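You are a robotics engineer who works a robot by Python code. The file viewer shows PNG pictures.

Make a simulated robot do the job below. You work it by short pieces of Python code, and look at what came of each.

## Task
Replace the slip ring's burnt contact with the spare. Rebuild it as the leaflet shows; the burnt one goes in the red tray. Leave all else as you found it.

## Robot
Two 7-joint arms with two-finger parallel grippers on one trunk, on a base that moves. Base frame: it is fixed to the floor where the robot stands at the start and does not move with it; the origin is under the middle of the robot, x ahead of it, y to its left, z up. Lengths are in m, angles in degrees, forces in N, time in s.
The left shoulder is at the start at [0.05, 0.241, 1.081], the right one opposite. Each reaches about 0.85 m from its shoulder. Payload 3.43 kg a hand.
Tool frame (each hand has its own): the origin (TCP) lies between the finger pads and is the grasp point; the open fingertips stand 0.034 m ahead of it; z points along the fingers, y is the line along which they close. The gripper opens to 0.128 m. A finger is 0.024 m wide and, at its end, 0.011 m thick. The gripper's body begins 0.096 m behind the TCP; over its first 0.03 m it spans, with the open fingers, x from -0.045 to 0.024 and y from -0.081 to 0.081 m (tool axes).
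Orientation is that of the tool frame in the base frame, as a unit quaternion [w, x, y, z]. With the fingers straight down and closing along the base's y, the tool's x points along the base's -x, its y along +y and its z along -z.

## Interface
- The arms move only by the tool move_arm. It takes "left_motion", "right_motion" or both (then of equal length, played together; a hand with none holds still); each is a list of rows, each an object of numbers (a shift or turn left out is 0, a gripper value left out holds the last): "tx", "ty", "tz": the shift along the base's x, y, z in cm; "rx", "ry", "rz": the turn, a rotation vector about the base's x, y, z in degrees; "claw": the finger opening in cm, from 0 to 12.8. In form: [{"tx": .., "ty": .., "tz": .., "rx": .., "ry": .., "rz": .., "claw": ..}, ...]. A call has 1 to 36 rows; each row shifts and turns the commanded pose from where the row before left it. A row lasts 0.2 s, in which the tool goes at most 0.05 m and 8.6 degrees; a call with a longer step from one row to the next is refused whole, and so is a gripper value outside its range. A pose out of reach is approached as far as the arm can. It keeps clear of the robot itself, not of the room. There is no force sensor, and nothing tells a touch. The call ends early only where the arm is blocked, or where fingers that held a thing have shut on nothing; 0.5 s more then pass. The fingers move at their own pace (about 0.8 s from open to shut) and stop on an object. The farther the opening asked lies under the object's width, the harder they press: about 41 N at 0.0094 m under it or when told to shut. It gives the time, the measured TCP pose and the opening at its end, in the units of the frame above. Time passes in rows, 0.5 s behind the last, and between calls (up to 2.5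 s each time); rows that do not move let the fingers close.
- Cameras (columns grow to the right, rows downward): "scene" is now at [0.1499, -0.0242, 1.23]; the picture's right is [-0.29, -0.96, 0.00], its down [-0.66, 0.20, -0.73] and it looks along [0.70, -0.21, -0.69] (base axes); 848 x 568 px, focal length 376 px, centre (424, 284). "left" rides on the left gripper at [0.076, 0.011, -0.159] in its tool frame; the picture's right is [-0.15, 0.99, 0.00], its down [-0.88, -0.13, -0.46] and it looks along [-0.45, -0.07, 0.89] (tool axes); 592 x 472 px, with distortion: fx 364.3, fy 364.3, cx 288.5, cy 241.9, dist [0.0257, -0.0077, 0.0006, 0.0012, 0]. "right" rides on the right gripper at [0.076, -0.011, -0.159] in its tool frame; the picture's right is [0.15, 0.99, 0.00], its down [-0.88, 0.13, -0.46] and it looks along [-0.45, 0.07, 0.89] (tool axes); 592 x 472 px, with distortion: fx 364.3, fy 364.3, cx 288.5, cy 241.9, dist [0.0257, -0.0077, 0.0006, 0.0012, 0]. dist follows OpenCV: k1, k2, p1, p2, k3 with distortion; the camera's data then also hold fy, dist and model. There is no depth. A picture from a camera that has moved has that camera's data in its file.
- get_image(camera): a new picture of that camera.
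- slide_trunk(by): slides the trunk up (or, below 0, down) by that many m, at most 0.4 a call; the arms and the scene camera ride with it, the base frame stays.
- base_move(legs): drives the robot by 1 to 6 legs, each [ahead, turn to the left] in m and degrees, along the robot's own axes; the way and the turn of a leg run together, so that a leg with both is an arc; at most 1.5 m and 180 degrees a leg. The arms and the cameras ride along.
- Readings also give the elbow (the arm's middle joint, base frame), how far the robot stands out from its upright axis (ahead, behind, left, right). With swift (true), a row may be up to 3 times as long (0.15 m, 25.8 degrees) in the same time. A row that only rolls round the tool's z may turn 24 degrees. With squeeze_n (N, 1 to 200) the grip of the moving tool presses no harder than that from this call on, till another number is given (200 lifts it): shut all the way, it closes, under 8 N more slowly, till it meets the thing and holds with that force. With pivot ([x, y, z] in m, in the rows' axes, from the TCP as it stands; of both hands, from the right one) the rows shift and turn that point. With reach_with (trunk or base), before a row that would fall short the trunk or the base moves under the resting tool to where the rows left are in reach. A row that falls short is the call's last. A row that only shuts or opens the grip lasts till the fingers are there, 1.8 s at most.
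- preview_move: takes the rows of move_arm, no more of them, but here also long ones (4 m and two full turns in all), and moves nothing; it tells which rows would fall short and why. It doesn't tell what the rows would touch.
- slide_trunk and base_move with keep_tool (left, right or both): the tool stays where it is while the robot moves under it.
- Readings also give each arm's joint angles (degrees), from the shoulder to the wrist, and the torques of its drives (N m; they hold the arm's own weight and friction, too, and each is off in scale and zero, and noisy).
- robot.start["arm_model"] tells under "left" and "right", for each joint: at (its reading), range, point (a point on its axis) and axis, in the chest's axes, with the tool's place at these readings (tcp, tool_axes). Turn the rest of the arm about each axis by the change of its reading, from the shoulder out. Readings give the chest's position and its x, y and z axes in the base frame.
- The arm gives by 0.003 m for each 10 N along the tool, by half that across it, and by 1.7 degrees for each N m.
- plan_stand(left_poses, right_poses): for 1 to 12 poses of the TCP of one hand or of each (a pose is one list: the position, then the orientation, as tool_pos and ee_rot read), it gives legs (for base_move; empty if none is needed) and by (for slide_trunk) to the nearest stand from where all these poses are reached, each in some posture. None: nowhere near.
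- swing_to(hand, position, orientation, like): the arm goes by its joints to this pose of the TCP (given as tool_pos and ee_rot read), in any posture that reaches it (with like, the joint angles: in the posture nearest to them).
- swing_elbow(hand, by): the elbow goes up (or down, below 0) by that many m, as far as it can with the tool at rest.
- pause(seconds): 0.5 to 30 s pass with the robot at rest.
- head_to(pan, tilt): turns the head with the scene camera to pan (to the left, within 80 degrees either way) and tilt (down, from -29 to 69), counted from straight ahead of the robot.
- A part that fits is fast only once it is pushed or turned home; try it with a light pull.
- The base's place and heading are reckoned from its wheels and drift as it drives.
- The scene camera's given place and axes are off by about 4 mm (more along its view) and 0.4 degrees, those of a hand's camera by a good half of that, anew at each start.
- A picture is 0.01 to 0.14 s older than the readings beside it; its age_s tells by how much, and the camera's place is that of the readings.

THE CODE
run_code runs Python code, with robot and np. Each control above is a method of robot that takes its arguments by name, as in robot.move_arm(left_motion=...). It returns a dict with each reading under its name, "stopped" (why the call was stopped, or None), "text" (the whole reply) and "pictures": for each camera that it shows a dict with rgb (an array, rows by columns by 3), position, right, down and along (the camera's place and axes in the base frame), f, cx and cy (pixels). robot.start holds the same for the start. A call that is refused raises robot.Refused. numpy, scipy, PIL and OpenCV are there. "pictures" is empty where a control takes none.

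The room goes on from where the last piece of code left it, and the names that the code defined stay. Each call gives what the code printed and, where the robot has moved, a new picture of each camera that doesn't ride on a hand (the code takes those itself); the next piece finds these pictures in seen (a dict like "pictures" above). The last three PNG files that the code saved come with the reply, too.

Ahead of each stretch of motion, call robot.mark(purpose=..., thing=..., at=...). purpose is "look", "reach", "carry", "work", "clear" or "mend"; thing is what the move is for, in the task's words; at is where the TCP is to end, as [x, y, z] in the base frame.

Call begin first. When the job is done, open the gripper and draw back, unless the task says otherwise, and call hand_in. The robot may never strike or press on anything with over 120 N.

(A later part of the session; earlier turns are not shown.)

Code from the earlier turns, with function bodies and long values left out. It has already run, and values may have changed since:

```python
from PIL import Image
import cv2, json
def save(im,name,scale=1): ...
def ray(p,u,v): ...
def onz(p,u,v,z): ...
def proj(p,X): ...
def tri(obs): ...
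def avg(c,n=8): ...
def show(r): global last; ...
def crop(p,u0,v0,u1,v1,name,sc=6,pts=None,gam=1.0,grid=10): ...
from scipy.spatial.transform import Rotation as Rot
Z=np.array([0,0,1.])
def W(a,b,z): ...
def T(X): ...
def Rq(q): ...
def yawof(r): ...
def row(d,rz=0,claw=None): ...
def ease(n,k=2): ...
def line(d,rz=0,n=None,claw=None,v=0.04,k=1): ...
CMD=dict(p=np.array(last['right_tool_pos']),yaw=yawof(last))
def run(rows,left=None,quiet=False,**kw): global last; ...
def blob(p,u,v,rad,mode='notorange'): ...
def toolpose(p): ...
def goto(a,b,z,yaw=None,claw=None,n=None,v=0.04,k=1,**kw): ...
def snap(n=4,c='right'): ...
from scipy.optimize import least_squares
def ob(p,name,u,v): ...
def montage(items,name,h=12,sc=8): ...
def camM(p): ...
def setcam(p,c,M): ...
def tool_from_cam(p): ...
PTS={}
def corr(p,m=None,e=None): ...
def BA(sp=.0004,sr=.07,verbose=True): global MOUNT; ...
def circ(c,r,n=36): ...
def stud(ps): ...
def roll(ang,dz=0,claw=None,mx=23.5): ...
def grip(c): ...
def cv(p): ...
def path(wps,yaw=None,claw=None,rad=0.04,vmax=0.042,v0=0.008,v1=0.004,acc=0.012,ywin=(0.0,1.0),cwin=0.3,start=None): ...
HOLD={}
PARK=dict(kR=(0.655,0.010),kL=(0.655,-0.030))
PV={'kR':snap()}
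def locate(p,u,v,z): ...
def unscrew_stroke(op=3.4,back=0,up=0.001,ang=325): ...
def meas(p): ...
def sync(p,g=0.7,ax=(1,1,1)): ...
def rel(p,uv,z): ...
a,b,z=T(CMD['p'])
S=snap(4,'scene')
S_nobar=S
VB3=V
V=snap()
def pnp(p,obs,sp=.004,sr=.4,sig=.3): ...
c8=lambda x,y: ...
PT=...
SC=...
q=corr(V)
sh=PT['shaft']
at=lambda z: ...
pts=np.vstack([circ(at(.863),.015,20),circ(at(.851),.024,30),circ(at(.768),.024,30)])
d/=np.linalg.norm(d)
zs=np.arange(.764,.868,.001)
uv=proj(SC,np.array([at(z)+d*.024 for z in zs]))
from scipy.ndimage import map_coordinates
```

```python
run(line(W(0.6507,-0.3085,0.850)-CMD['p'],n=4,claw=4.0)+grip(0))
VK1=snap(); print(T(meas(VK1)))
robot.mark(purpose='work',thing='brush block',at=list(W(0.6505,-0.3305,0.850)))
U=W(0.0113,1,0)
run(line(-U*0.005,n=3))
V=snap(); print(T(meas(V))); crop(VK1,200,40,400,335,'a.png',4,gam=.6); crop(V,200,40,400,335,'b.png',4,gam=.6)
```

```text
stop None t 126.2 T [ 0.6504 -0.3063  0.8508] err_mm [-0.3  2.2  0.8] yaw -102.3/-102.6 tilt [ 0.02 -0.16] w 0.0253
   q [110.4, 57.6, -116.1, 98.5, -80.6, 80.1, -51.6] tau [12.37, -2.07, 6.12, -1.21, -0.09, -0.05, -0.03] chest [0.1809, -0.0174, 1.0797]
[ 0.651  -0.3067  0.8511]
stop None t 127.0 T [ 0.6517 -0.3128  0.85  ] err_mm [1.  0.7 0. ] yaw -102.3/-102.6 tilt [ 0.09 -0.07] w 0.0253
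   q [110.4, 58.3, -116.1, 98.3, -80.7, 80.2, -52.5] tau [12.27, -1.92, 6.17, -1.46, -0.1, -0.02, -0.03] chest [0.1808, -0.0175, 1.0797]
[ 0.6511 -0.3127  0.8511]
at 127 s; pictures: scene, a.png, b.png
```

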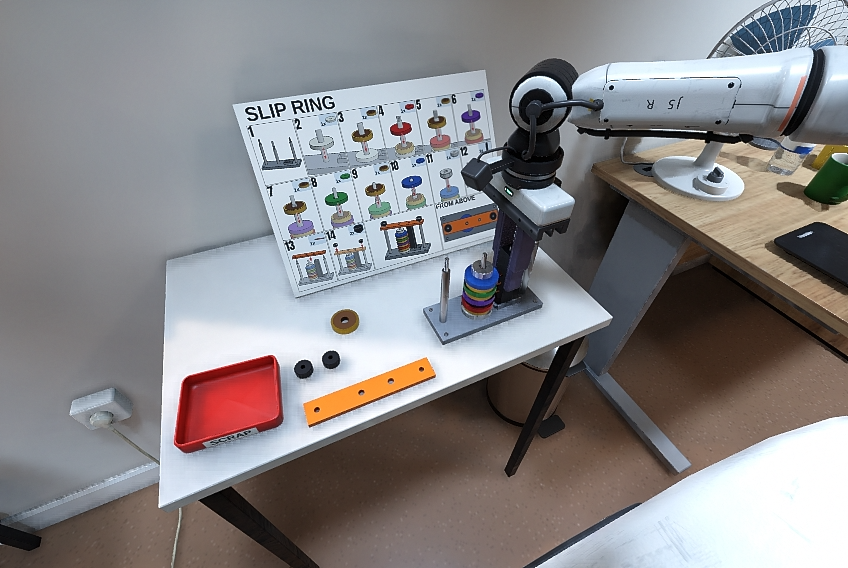

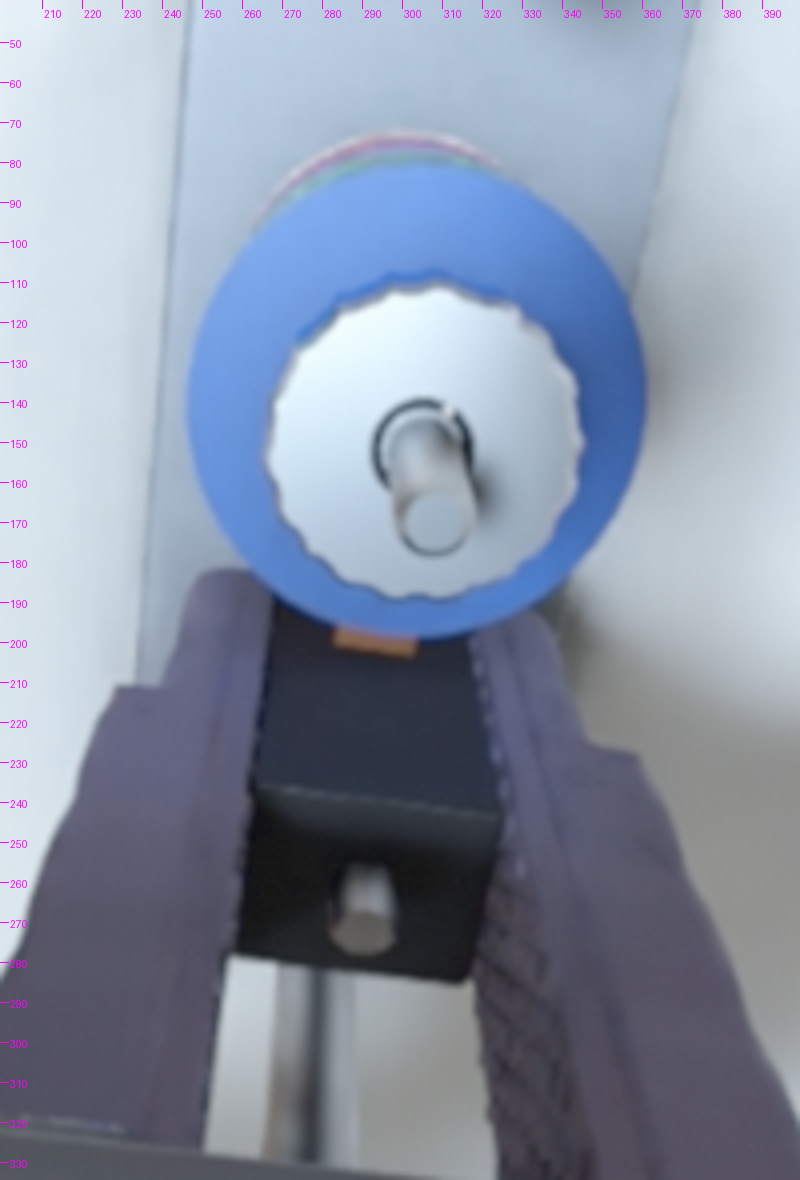

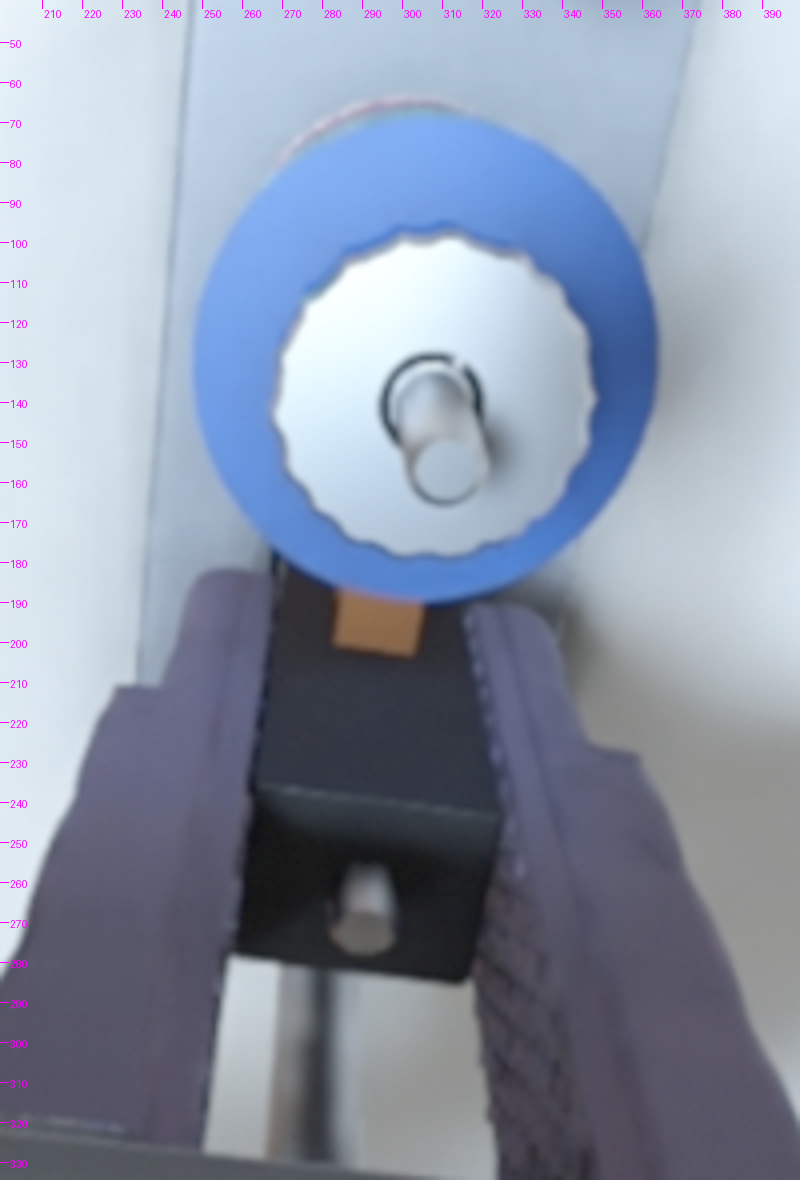

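```python
run(line(-U*0.017,n=4)); VK2=snap(); print(T(meas(VK2)))
robot.mark(purpose='clear',thing='brush block',at=list(CMD['p']))
run(grip(4.2),quiet=True); VK3=snap()
robot.mark(purpose='reach',thing='shaft nut',at=list(W(0.6513,-0.2655,0.885)))
a,b,z=T(CMD['p'])
run(path([(a,b,0.892),(0.6513,-0.2655,0.892)],rad=[(0.02,0.02)],v0=0.015,v1=0.008))
V=snap(); VN0=V; print(T(meas(V))); crop(VK3,200,20,400,335,'a.png',4,gam=.6); crop(V,200,100,400,335,'b.png',5,gam=.6)
S=snap(4,'scene'); crop(S,410,210,570,350,'c.png',8,gam=.6)
```

```text
stop None t 128.1 T [ 0.6511 -0.3297  0.8507] err_mm [0.6 0.8 0.7] yaw -102.5/-102.6 tilt [ 0.09 -0.07] w 0.0253
   q [110.4, 60.1, -116.0, 97.2, -81.1, 80.8, -55.1] tau [11.98, -2.77, 6.19, -1.1, -0.12, -0.01, 0.03] chest [0.1809, -0.0174, 1.0797]
[ 0.6512 -0.3292  0.8512]
stop None t 128.9 T [ 0.6511 -0.3297  0.8507] err_mm [0.6 0.8 0.7] yaw -102.5/-102.6 tilt [ 0.02 -0.16] w 0.0414
stop None t 130.5 T [ 0.6516 -0.2644  0.8933] err_mm [0.3 1.1 1.3] yaw -102.5/-102.6 tilt [ 0.02 -0.16] w 0.0414
   q [113.9, 52.5, -113.3, 99.5, -76.6, 84.1, -45.9] tau [12.22, -2.4, 6.33, -1.93, -0.04, -0.19, 0.01] chest [0.1808, -0.0174, 1.0798]
[ 0.6518 -0.2641  0.8932]
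at 131 s; pictures: scene, a.png, b.png, c.png
```

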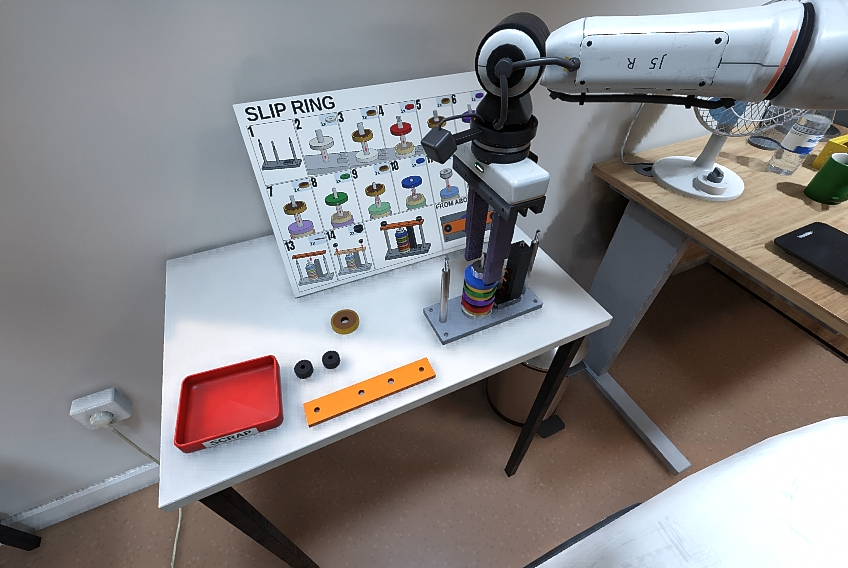

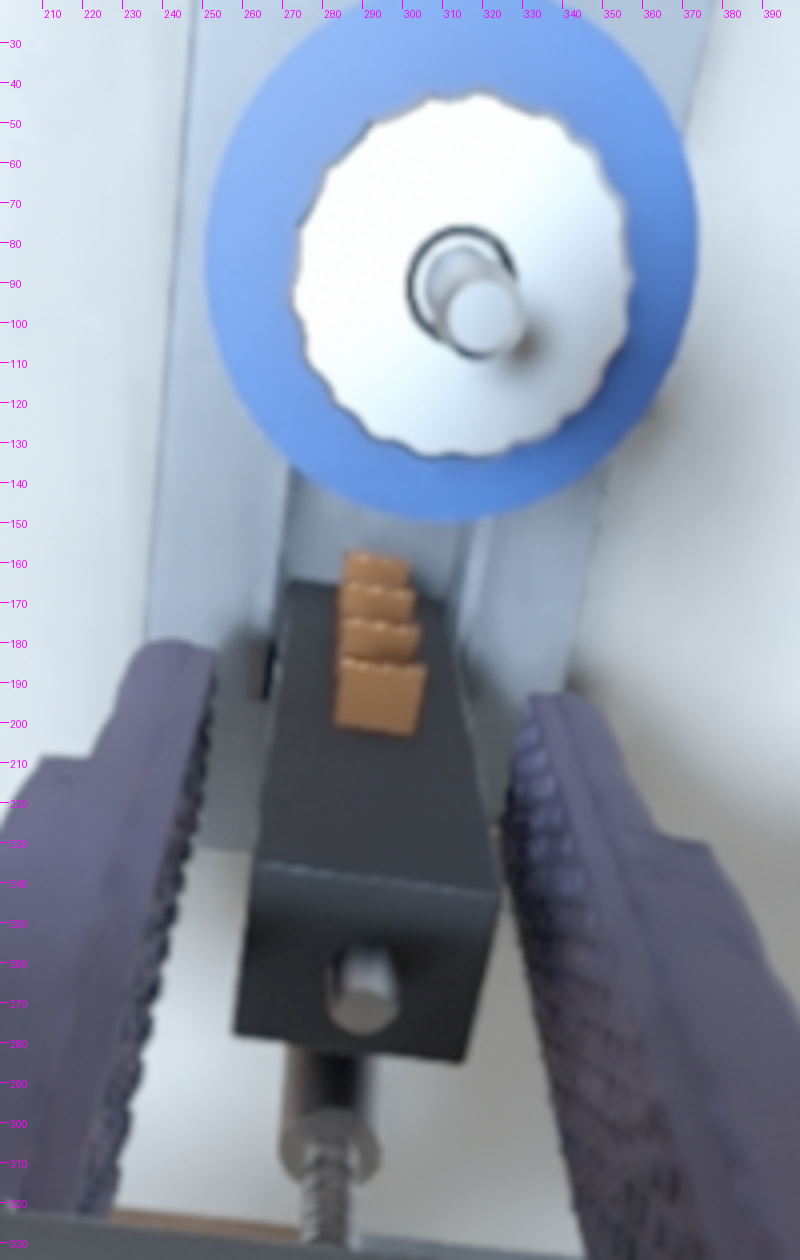

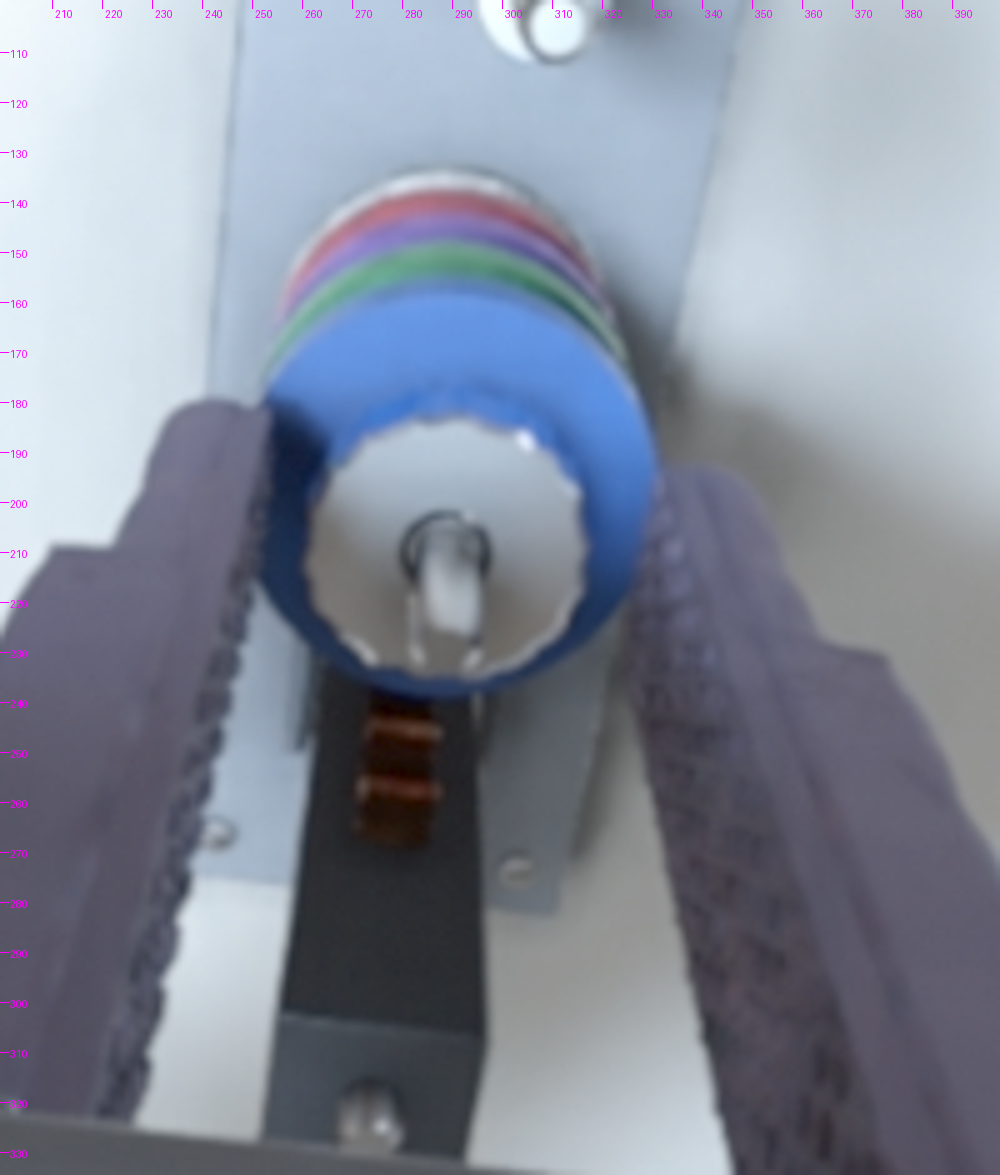

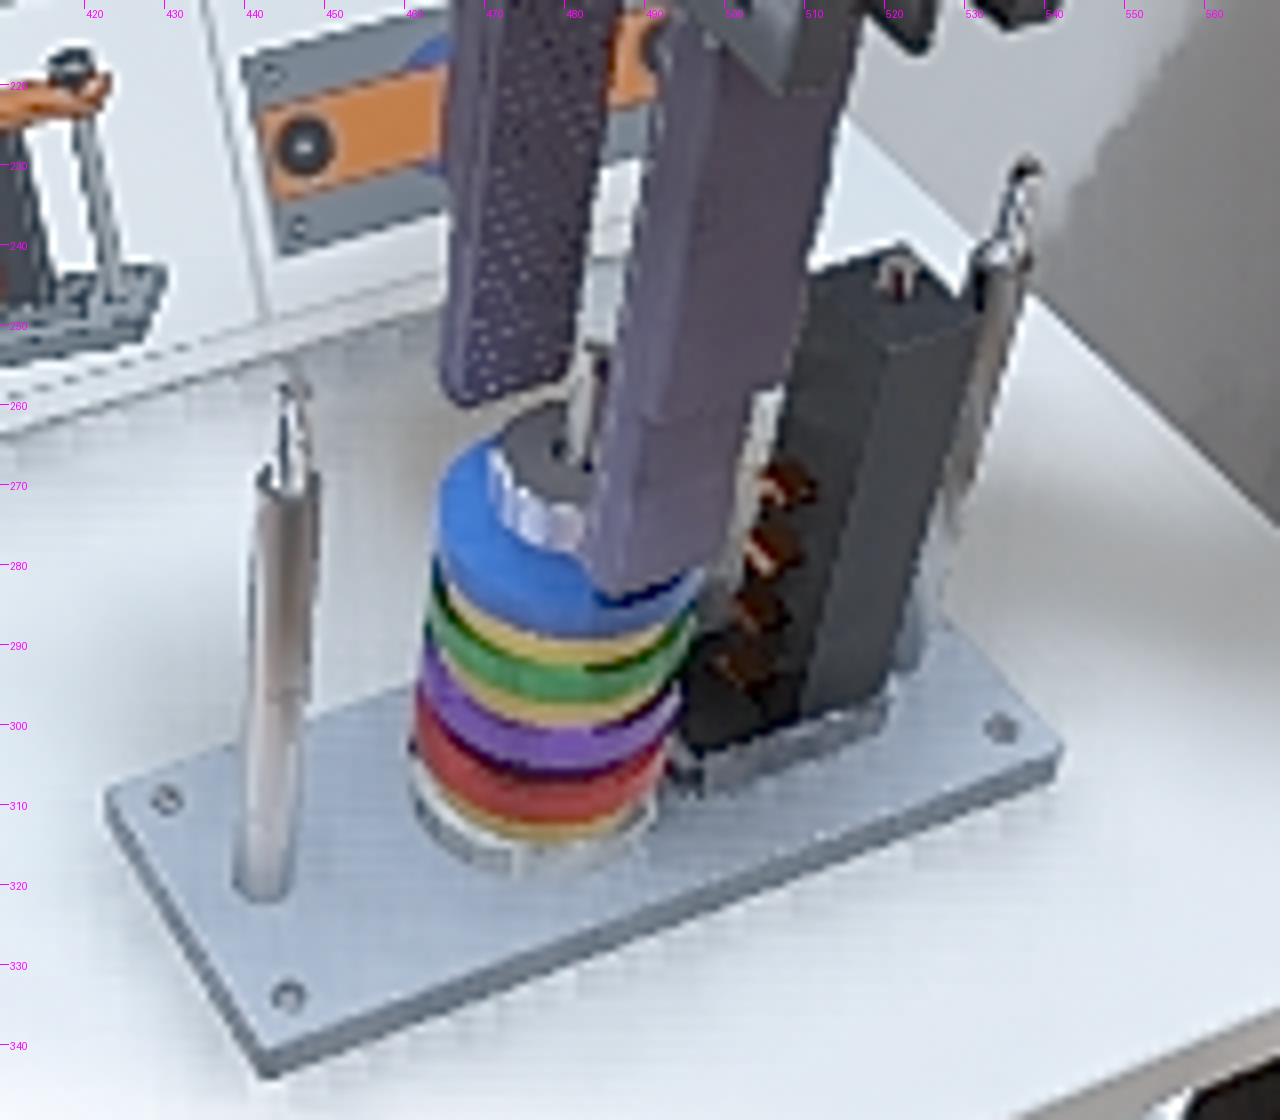

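```python
print(locate(V,288.3,209.8,.861),rel(V,(288.3,209.8),.861))
print(locate(V,289.7,221,.8855))
d=locate(V,288.3,209.8,.861)[1]/1000
sync(V,0.7)
run(line(W(d[0],d[1],0.8845-CMD['p'][2]),n=2)+grip(0))
KN=[snap()]
robot.mark(purpose='work',thing='shaft nut',at=list(CMD['p']+Z*.005))
run(roll(117.6,dz=0.0004)); KN.append(snap())
for i in range(2):
    unscrew_stroke(op=4.1,back=0 if i==0 else -0.0005,up=0.0012 if i==0 else 0.0045); KN.append(snap())
def stud(ps):
    ts=[]
    for p in ps:
        sub=p['rgb'][170:255,255:325].astype(float); sub=(sub/255)**.6*255
        ts.append(cv2.resize(sub,None,fx=6,fy=6,interpolation=cv2.INTER_CUBIC))
        print(T(meas(p)), T(meas(p)-p['cmd'][0])*1000)
    Image.fromarray(np.clip(np.hstack(ts),0,255).astype(np.uint8)).save('a.png')
stud(KN);S=snap(4,'scene'); crop(S,430,220,550,340,'c.png',8,gam=.6)
```

```text
(array([ 0.6513, -0.265 ,  0.861 ]), array([-0.5768, -1.0799]), array([0.6212, 1.5442])) [-1.0847 -0.5679 32.1844]
(array([ 0.6514, -0.2609,  0.8855]), array([-0.4912,  2.9232]), array([0.6361, 1.6363]))
sync [0.476  1.3824 1.2399]
stop None t 132.1 T [ 0.6523 -0.266   0.8852] err_mm [ 1.2 -0.4  0.7] yaw -102.3/-102.6 tilt [ 0.02 -0.16] w 0.031
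   q [113.0, 52.9, -113.6, 99.8, -77.5, 83.1, -46.0] tau [12.19, -2.23, 5.97, -1.78, 0.0, 0.04, -0.04] chest [0.1809, -0.0174, 1.0798]
stop None t 133.9 T [ 0.6524 -0.2656  0.8844] err_mm [ 1.3  0.  -0.5] yaw 15.2/15.0 tilt [0.32 0.12] w 0.031
   q [108.1, 54.1, -106.8, 99.9, -80.1, 86.0, -163.1] tau [12.34, 0.01, 5.94, -1.33, -0.3, 0.59, -0.07] chest [0.181, -0.0173, 1.0799]
stop None t 141.8 T [ 0.6505 -0.266   0.8861] err_mm [-0.5 -0.4  0. ] yaw 15.4/15.0 tilt [-0.25  0.03] w 0.031
   q [106.7, 54.2, -104.9, 99.4, -80.3, 87.3, -163.5] tau [12.73, -0.19, 6.48, -2.22, -0.71, -0.01, -0.07] chest [0.1807, -0.0172, 1.0797]
stop None t 149.6 T [ 0.6511 -0.2656  0.8872] err_mm [ 0.  -0.  -2.9] yaw 15.1/15.0 tilt [-0.04  0.11] w 0.0305
   q [106.4, 54.3, -104.1, 99.7, -80.7, 87.9, -162.9] tau [15.56, -0.31, 8.47, -2.26, -0.85, 0.19, -0.07] chest [0.181, -0.0183, 1.0809]
[ 0.6511 -0.2657  0.8846] [ 0.0223 -0.0622  0.1276]
[ 0.6514 -0.2659  0.8843] [ 0.3176 -0.2427 -0.5594]
[ 0.6499 -0.2661  0.8861] [-1.1439 -0.4934  0.0167]
[ 0.6507 -0.2658  0.8876] [-0.3979 -0.216  -2.4828]
at 150 s; pictures: scene, a.png, c.png
```

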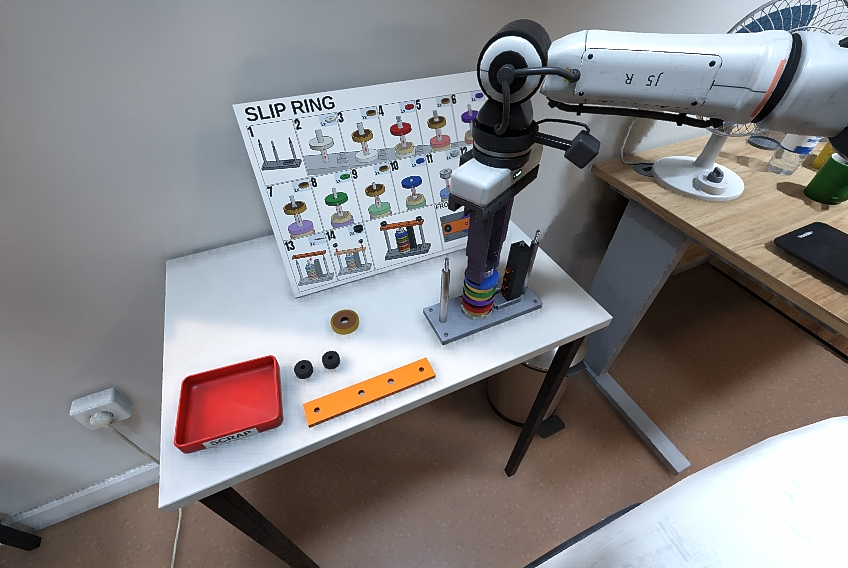

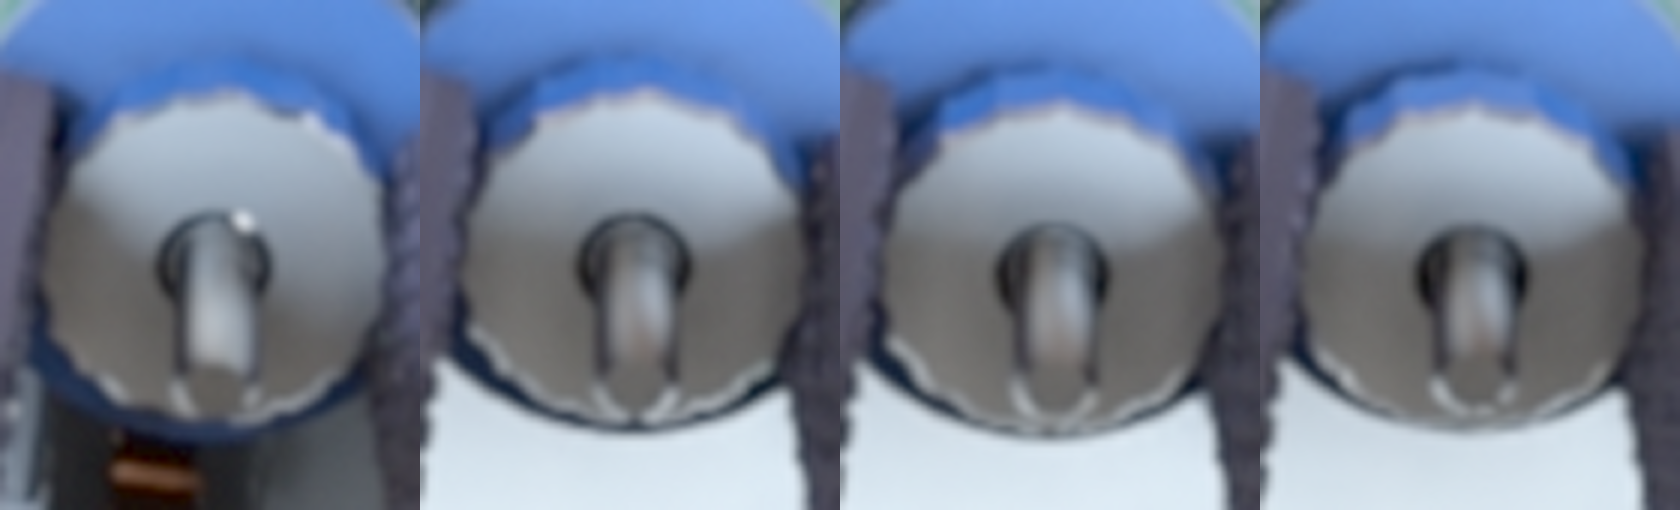

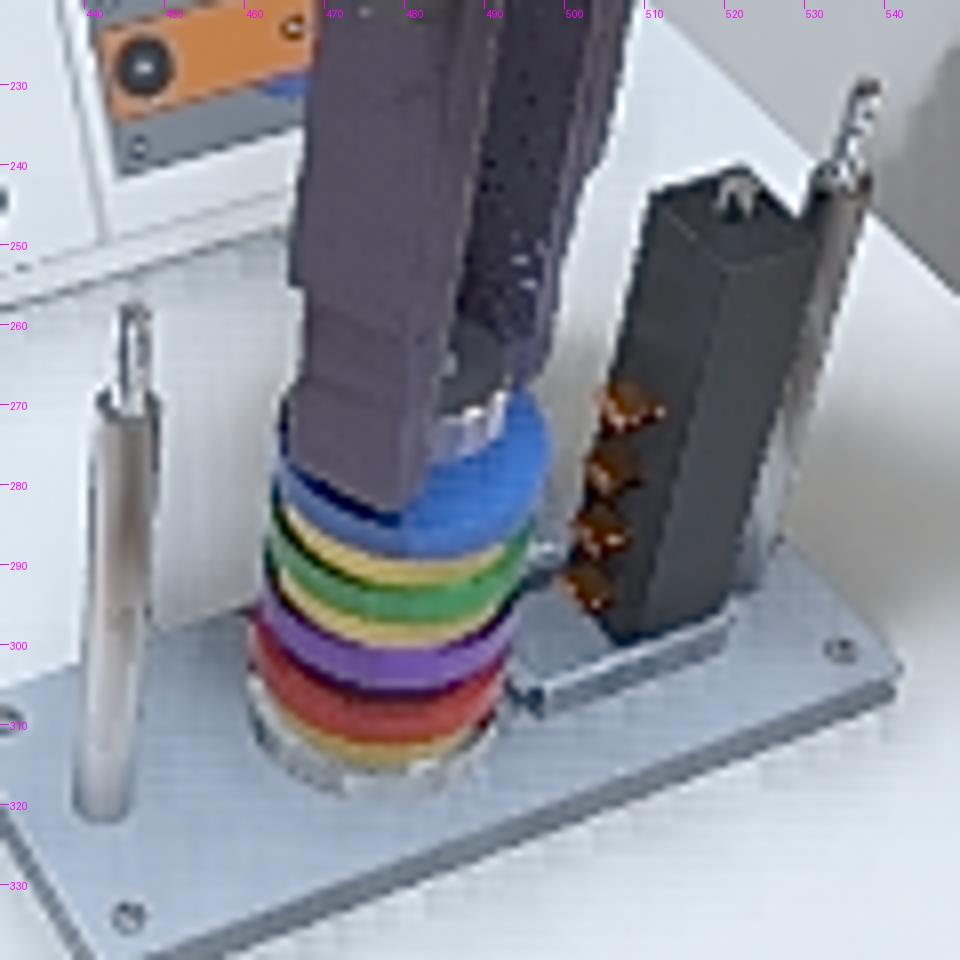

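```python
for i in range(3):
    r=unscrew_stroke(op=4.1,back=-0.0026,up=0.004); KN.append(snap())
    ez=meas(KN[-1])[2]-CMD['p'][2]; print('ez',ez)
    if r['right_joint torques'][0]<13.9 or ez>-0.001: break
stud(KN[-3:]);S=snap(4,'scene'); crop(S,430,220,550,340,'c.png',8,gam=.6)
```

```text
stop None t 157.8 T [ 0.6515 -0.2661  0.8879] err_mm [ 0.4 -0.5 -3.6] yaw 15.2/15.0 tilt [0.07 0.15] w 0.03
   q [106.7, 54.4, -104.2, 99.8, -80.5, 87.9, -163.0] tau [14.91, -0.2, 7.42, -1.8, -0.34, 0.92, -0.08] chest [0.181, -0.0178, 1.0813]
ez -0.0026278769283641923
stop None t 166.0 T [ 0.6503 -0.2659  0.8887] err_mm [-0.8 -0.3 -4.2] yaw 14.9/15.0 tilt [-0.04  0.11] w 0.0306
   q [106.8, 54.3, -103.9, 99.6, -80.3, 88.2, -162.9] tau [15.61, -0.47, 8.46, -2.24, -0.88, 0.12, -0.04] chest [0.1811, -0.0183, 1.0795]
ez -0.003533517079720494
stop None t 174.0 T [ 0.6518 -0.2666  0.8935] err_mm [ 0.7 -1.  -0.8] yaw 14.9/15.0 tilt [-0.08  0.22] w 0.0308
   q [107.2, 54.3, -104.1, 99.2, -79.9, 88.5, -163.1] tau [13.54, -1.25, 6.14, -1.15, -0.23, 0.04, 0.01] chest [0.1818, -0.0188, 1.0815]
ez -0.00020244907403976775
[ 0.6508 -0.2661  0.8889] [-0.2786 -0.4752 -2.6279]
[ 0.6497 -0.2662  0.8894] [-1.3884 -0.6166 -3.5335]
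[ 0.6512 -0.2666  0.8941] [ 0.1633 -0.998  -0.2024]
at 174 s; pictures: scene, a.png, c.png
```

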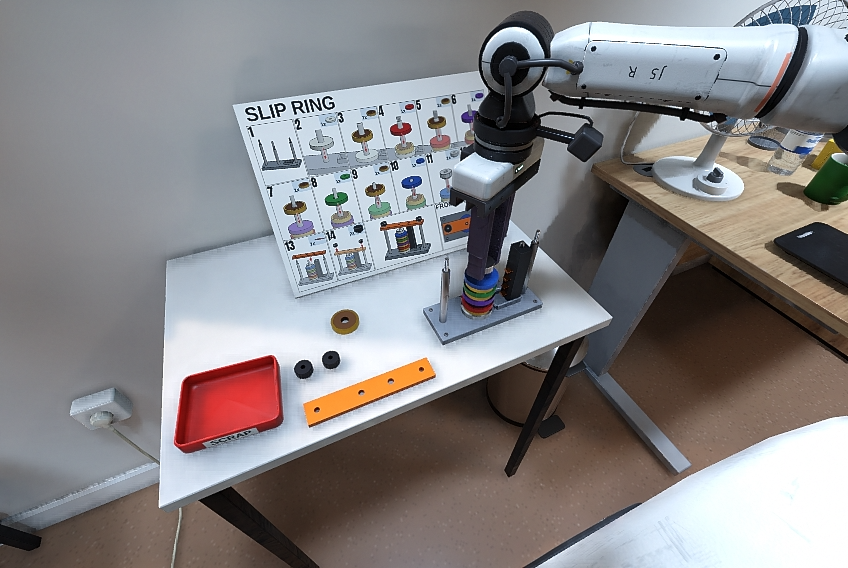

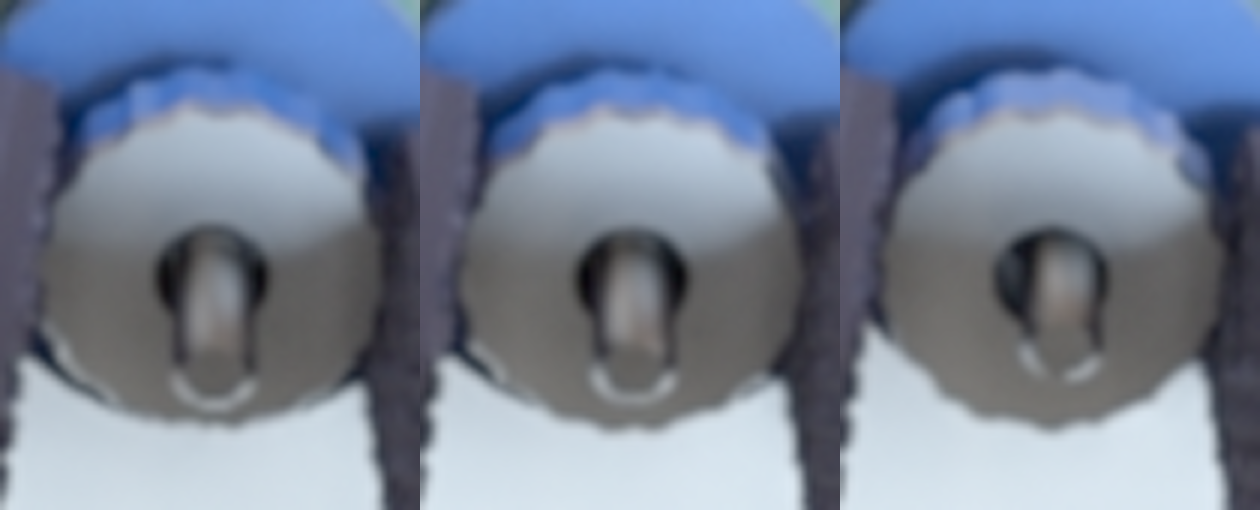

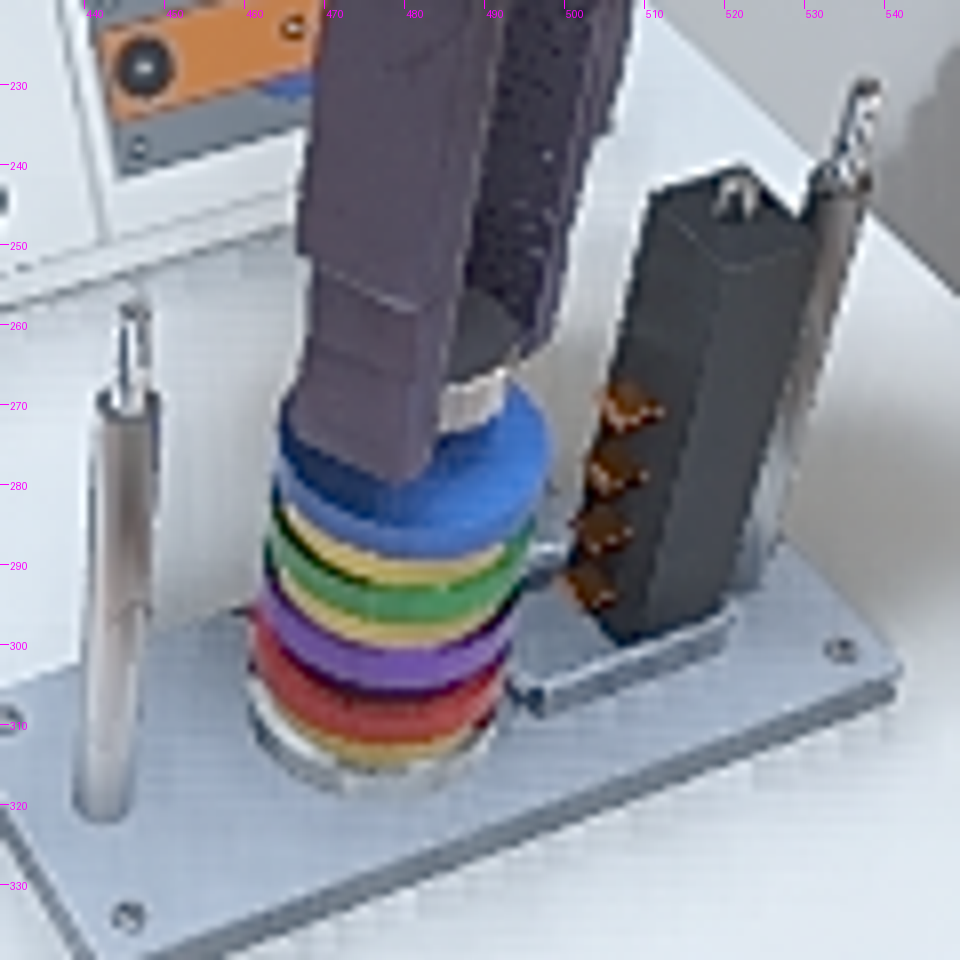

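```python
HOLD['nut']=KN[-1]; PARK['nut']=(0.718,-0.008)
a,b,z=T(CMD['p'])
robot.mark(purpose='carry',thing='shaft nut',at=list(W(*PARK['nut'],0.7975)))
run(path([(a,b+0.0005,0.97),(*PARK['nut'],0.97),(*PARK['nut'],0.7975)],yaw=-102.6,rad=[(0.035,0.04),(0.14,0.12)],ywin=(0.08,0.85)))
V=snap(); print(T(meas(V))); save(V['rgb'],'a.png',2); S=snap(4,'scene'); S_nonut=S; crop(S,430,220,550,340,'c.png',9,gam=.6)
```

```text
stop None t 178.9 T [ 0.718  -0.0078  0.7976] err_mm [0.  0.2 0.1] yaw -102.5/-102.6 tilt [ 0.09 -0.07] w 0.0308
   q [98.5, 6.3, -114.5, 66.5, -72.2, 72.2, -33.7] tau [17.06, 0.97, 5.02, -1.97, -0.06, -0.17, 0.02] chest [0.1818, -0.0189, 1.0815]
[ 0.7178 -0.0073  0.7975]
at 179 s; pictures: scene, a.png, c.png
```

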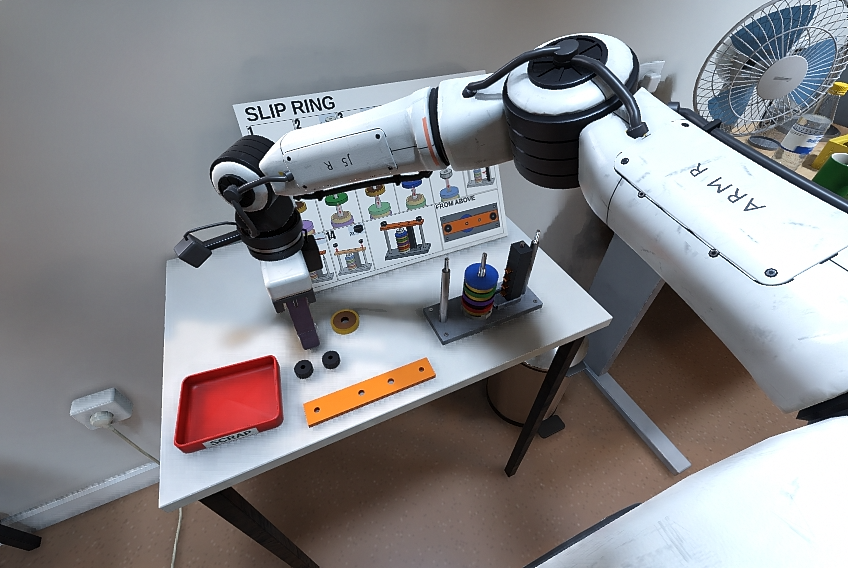

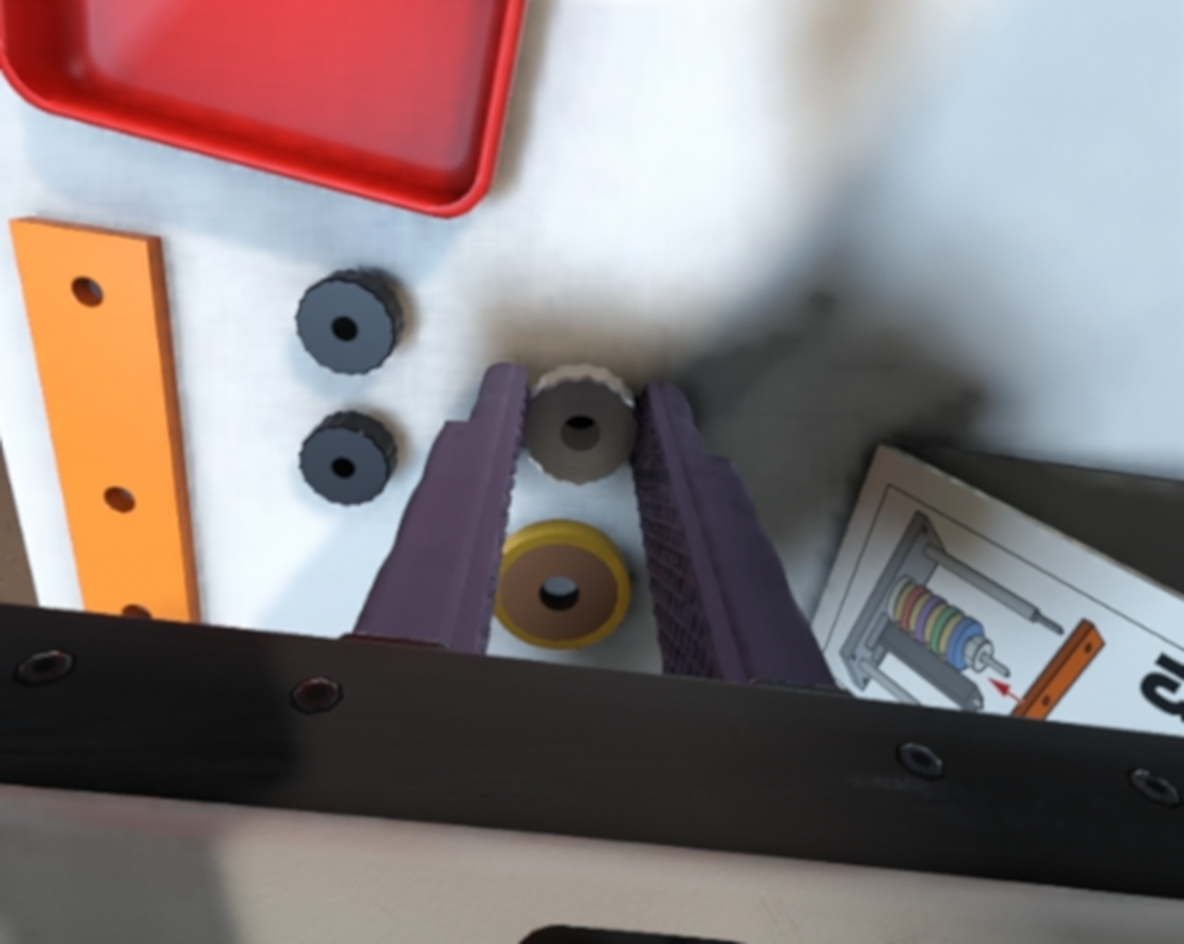

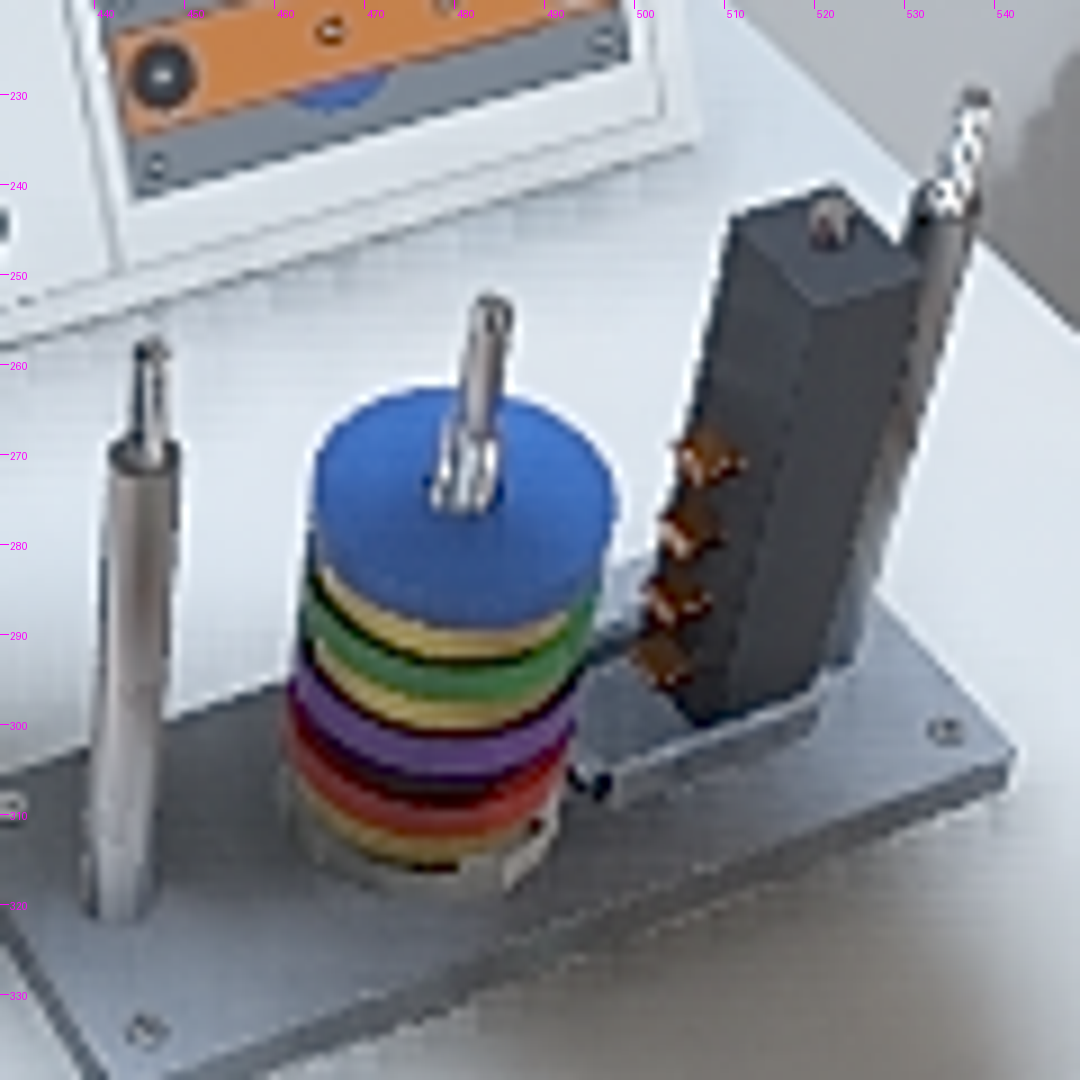

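```python
robot.mark(purpose='clear',thing='shaft nut',at=list(CMD['p']))
run(grip(4.6),quiet=True); PV['nut']=snap()
SH=(0.6513,-0.2654)
robot.mark(purpose='reach',thing='rings above the burnt contact',at=list(W(*SH,0.8375)))
run(path([(*PARK['nut'],0.965),(*SH,0.965),(*SH,0.888)],claw=6.6,rad=[(0.12,0.08),(0.035,0.04)],v1=0.008))
V=snap(); VS0=V; print(T(meas(V)))
q=corr(V); at=lambda z:W(*SH,z)
pts=np.vstack([circ(at(z),.025,60)[5:26] for z in [.847,.839,.821,.803,.785,.767]]+[circ(at(.847),.025,30),circ(at(.847),.006,16),circ(at(.8855),.003,10)])
crop(V,220,90,370,260,'a.png',7,gam=.6);crop(V,220,90,370,260,'b.png',7,proj(q,pts),gam=.6);save(V['rgb'],'c.png',2)
```

```text
stop None t 179.7 T [ 0.718  -0.0078  0.7976] err_mm [0.  0.2 0.1] yaw -102.5/-102.6 tilt [ 0.09 -0.07] w 0.0459
stop None t 183.3 T [ 0.6507 -0.2664  0.8885] err_mm [-0.6 -1.   0.5] yaw -102.5/-102.6 tilt [-0.07 -0.09] w 0.0656
   q [115.7, 52.2, -116.7, 99.5, -75.6, 82.0, -46.7] tau [12.31, -1.83, 5.88, -1.4, -0.12, -0.14, 0.04] chest [0.1818, -0.0189, 1.0814]
[ 0.6504 -0.266   0.8888]
at 183 s; pictures: scene, a.png, b.png, c.png
```

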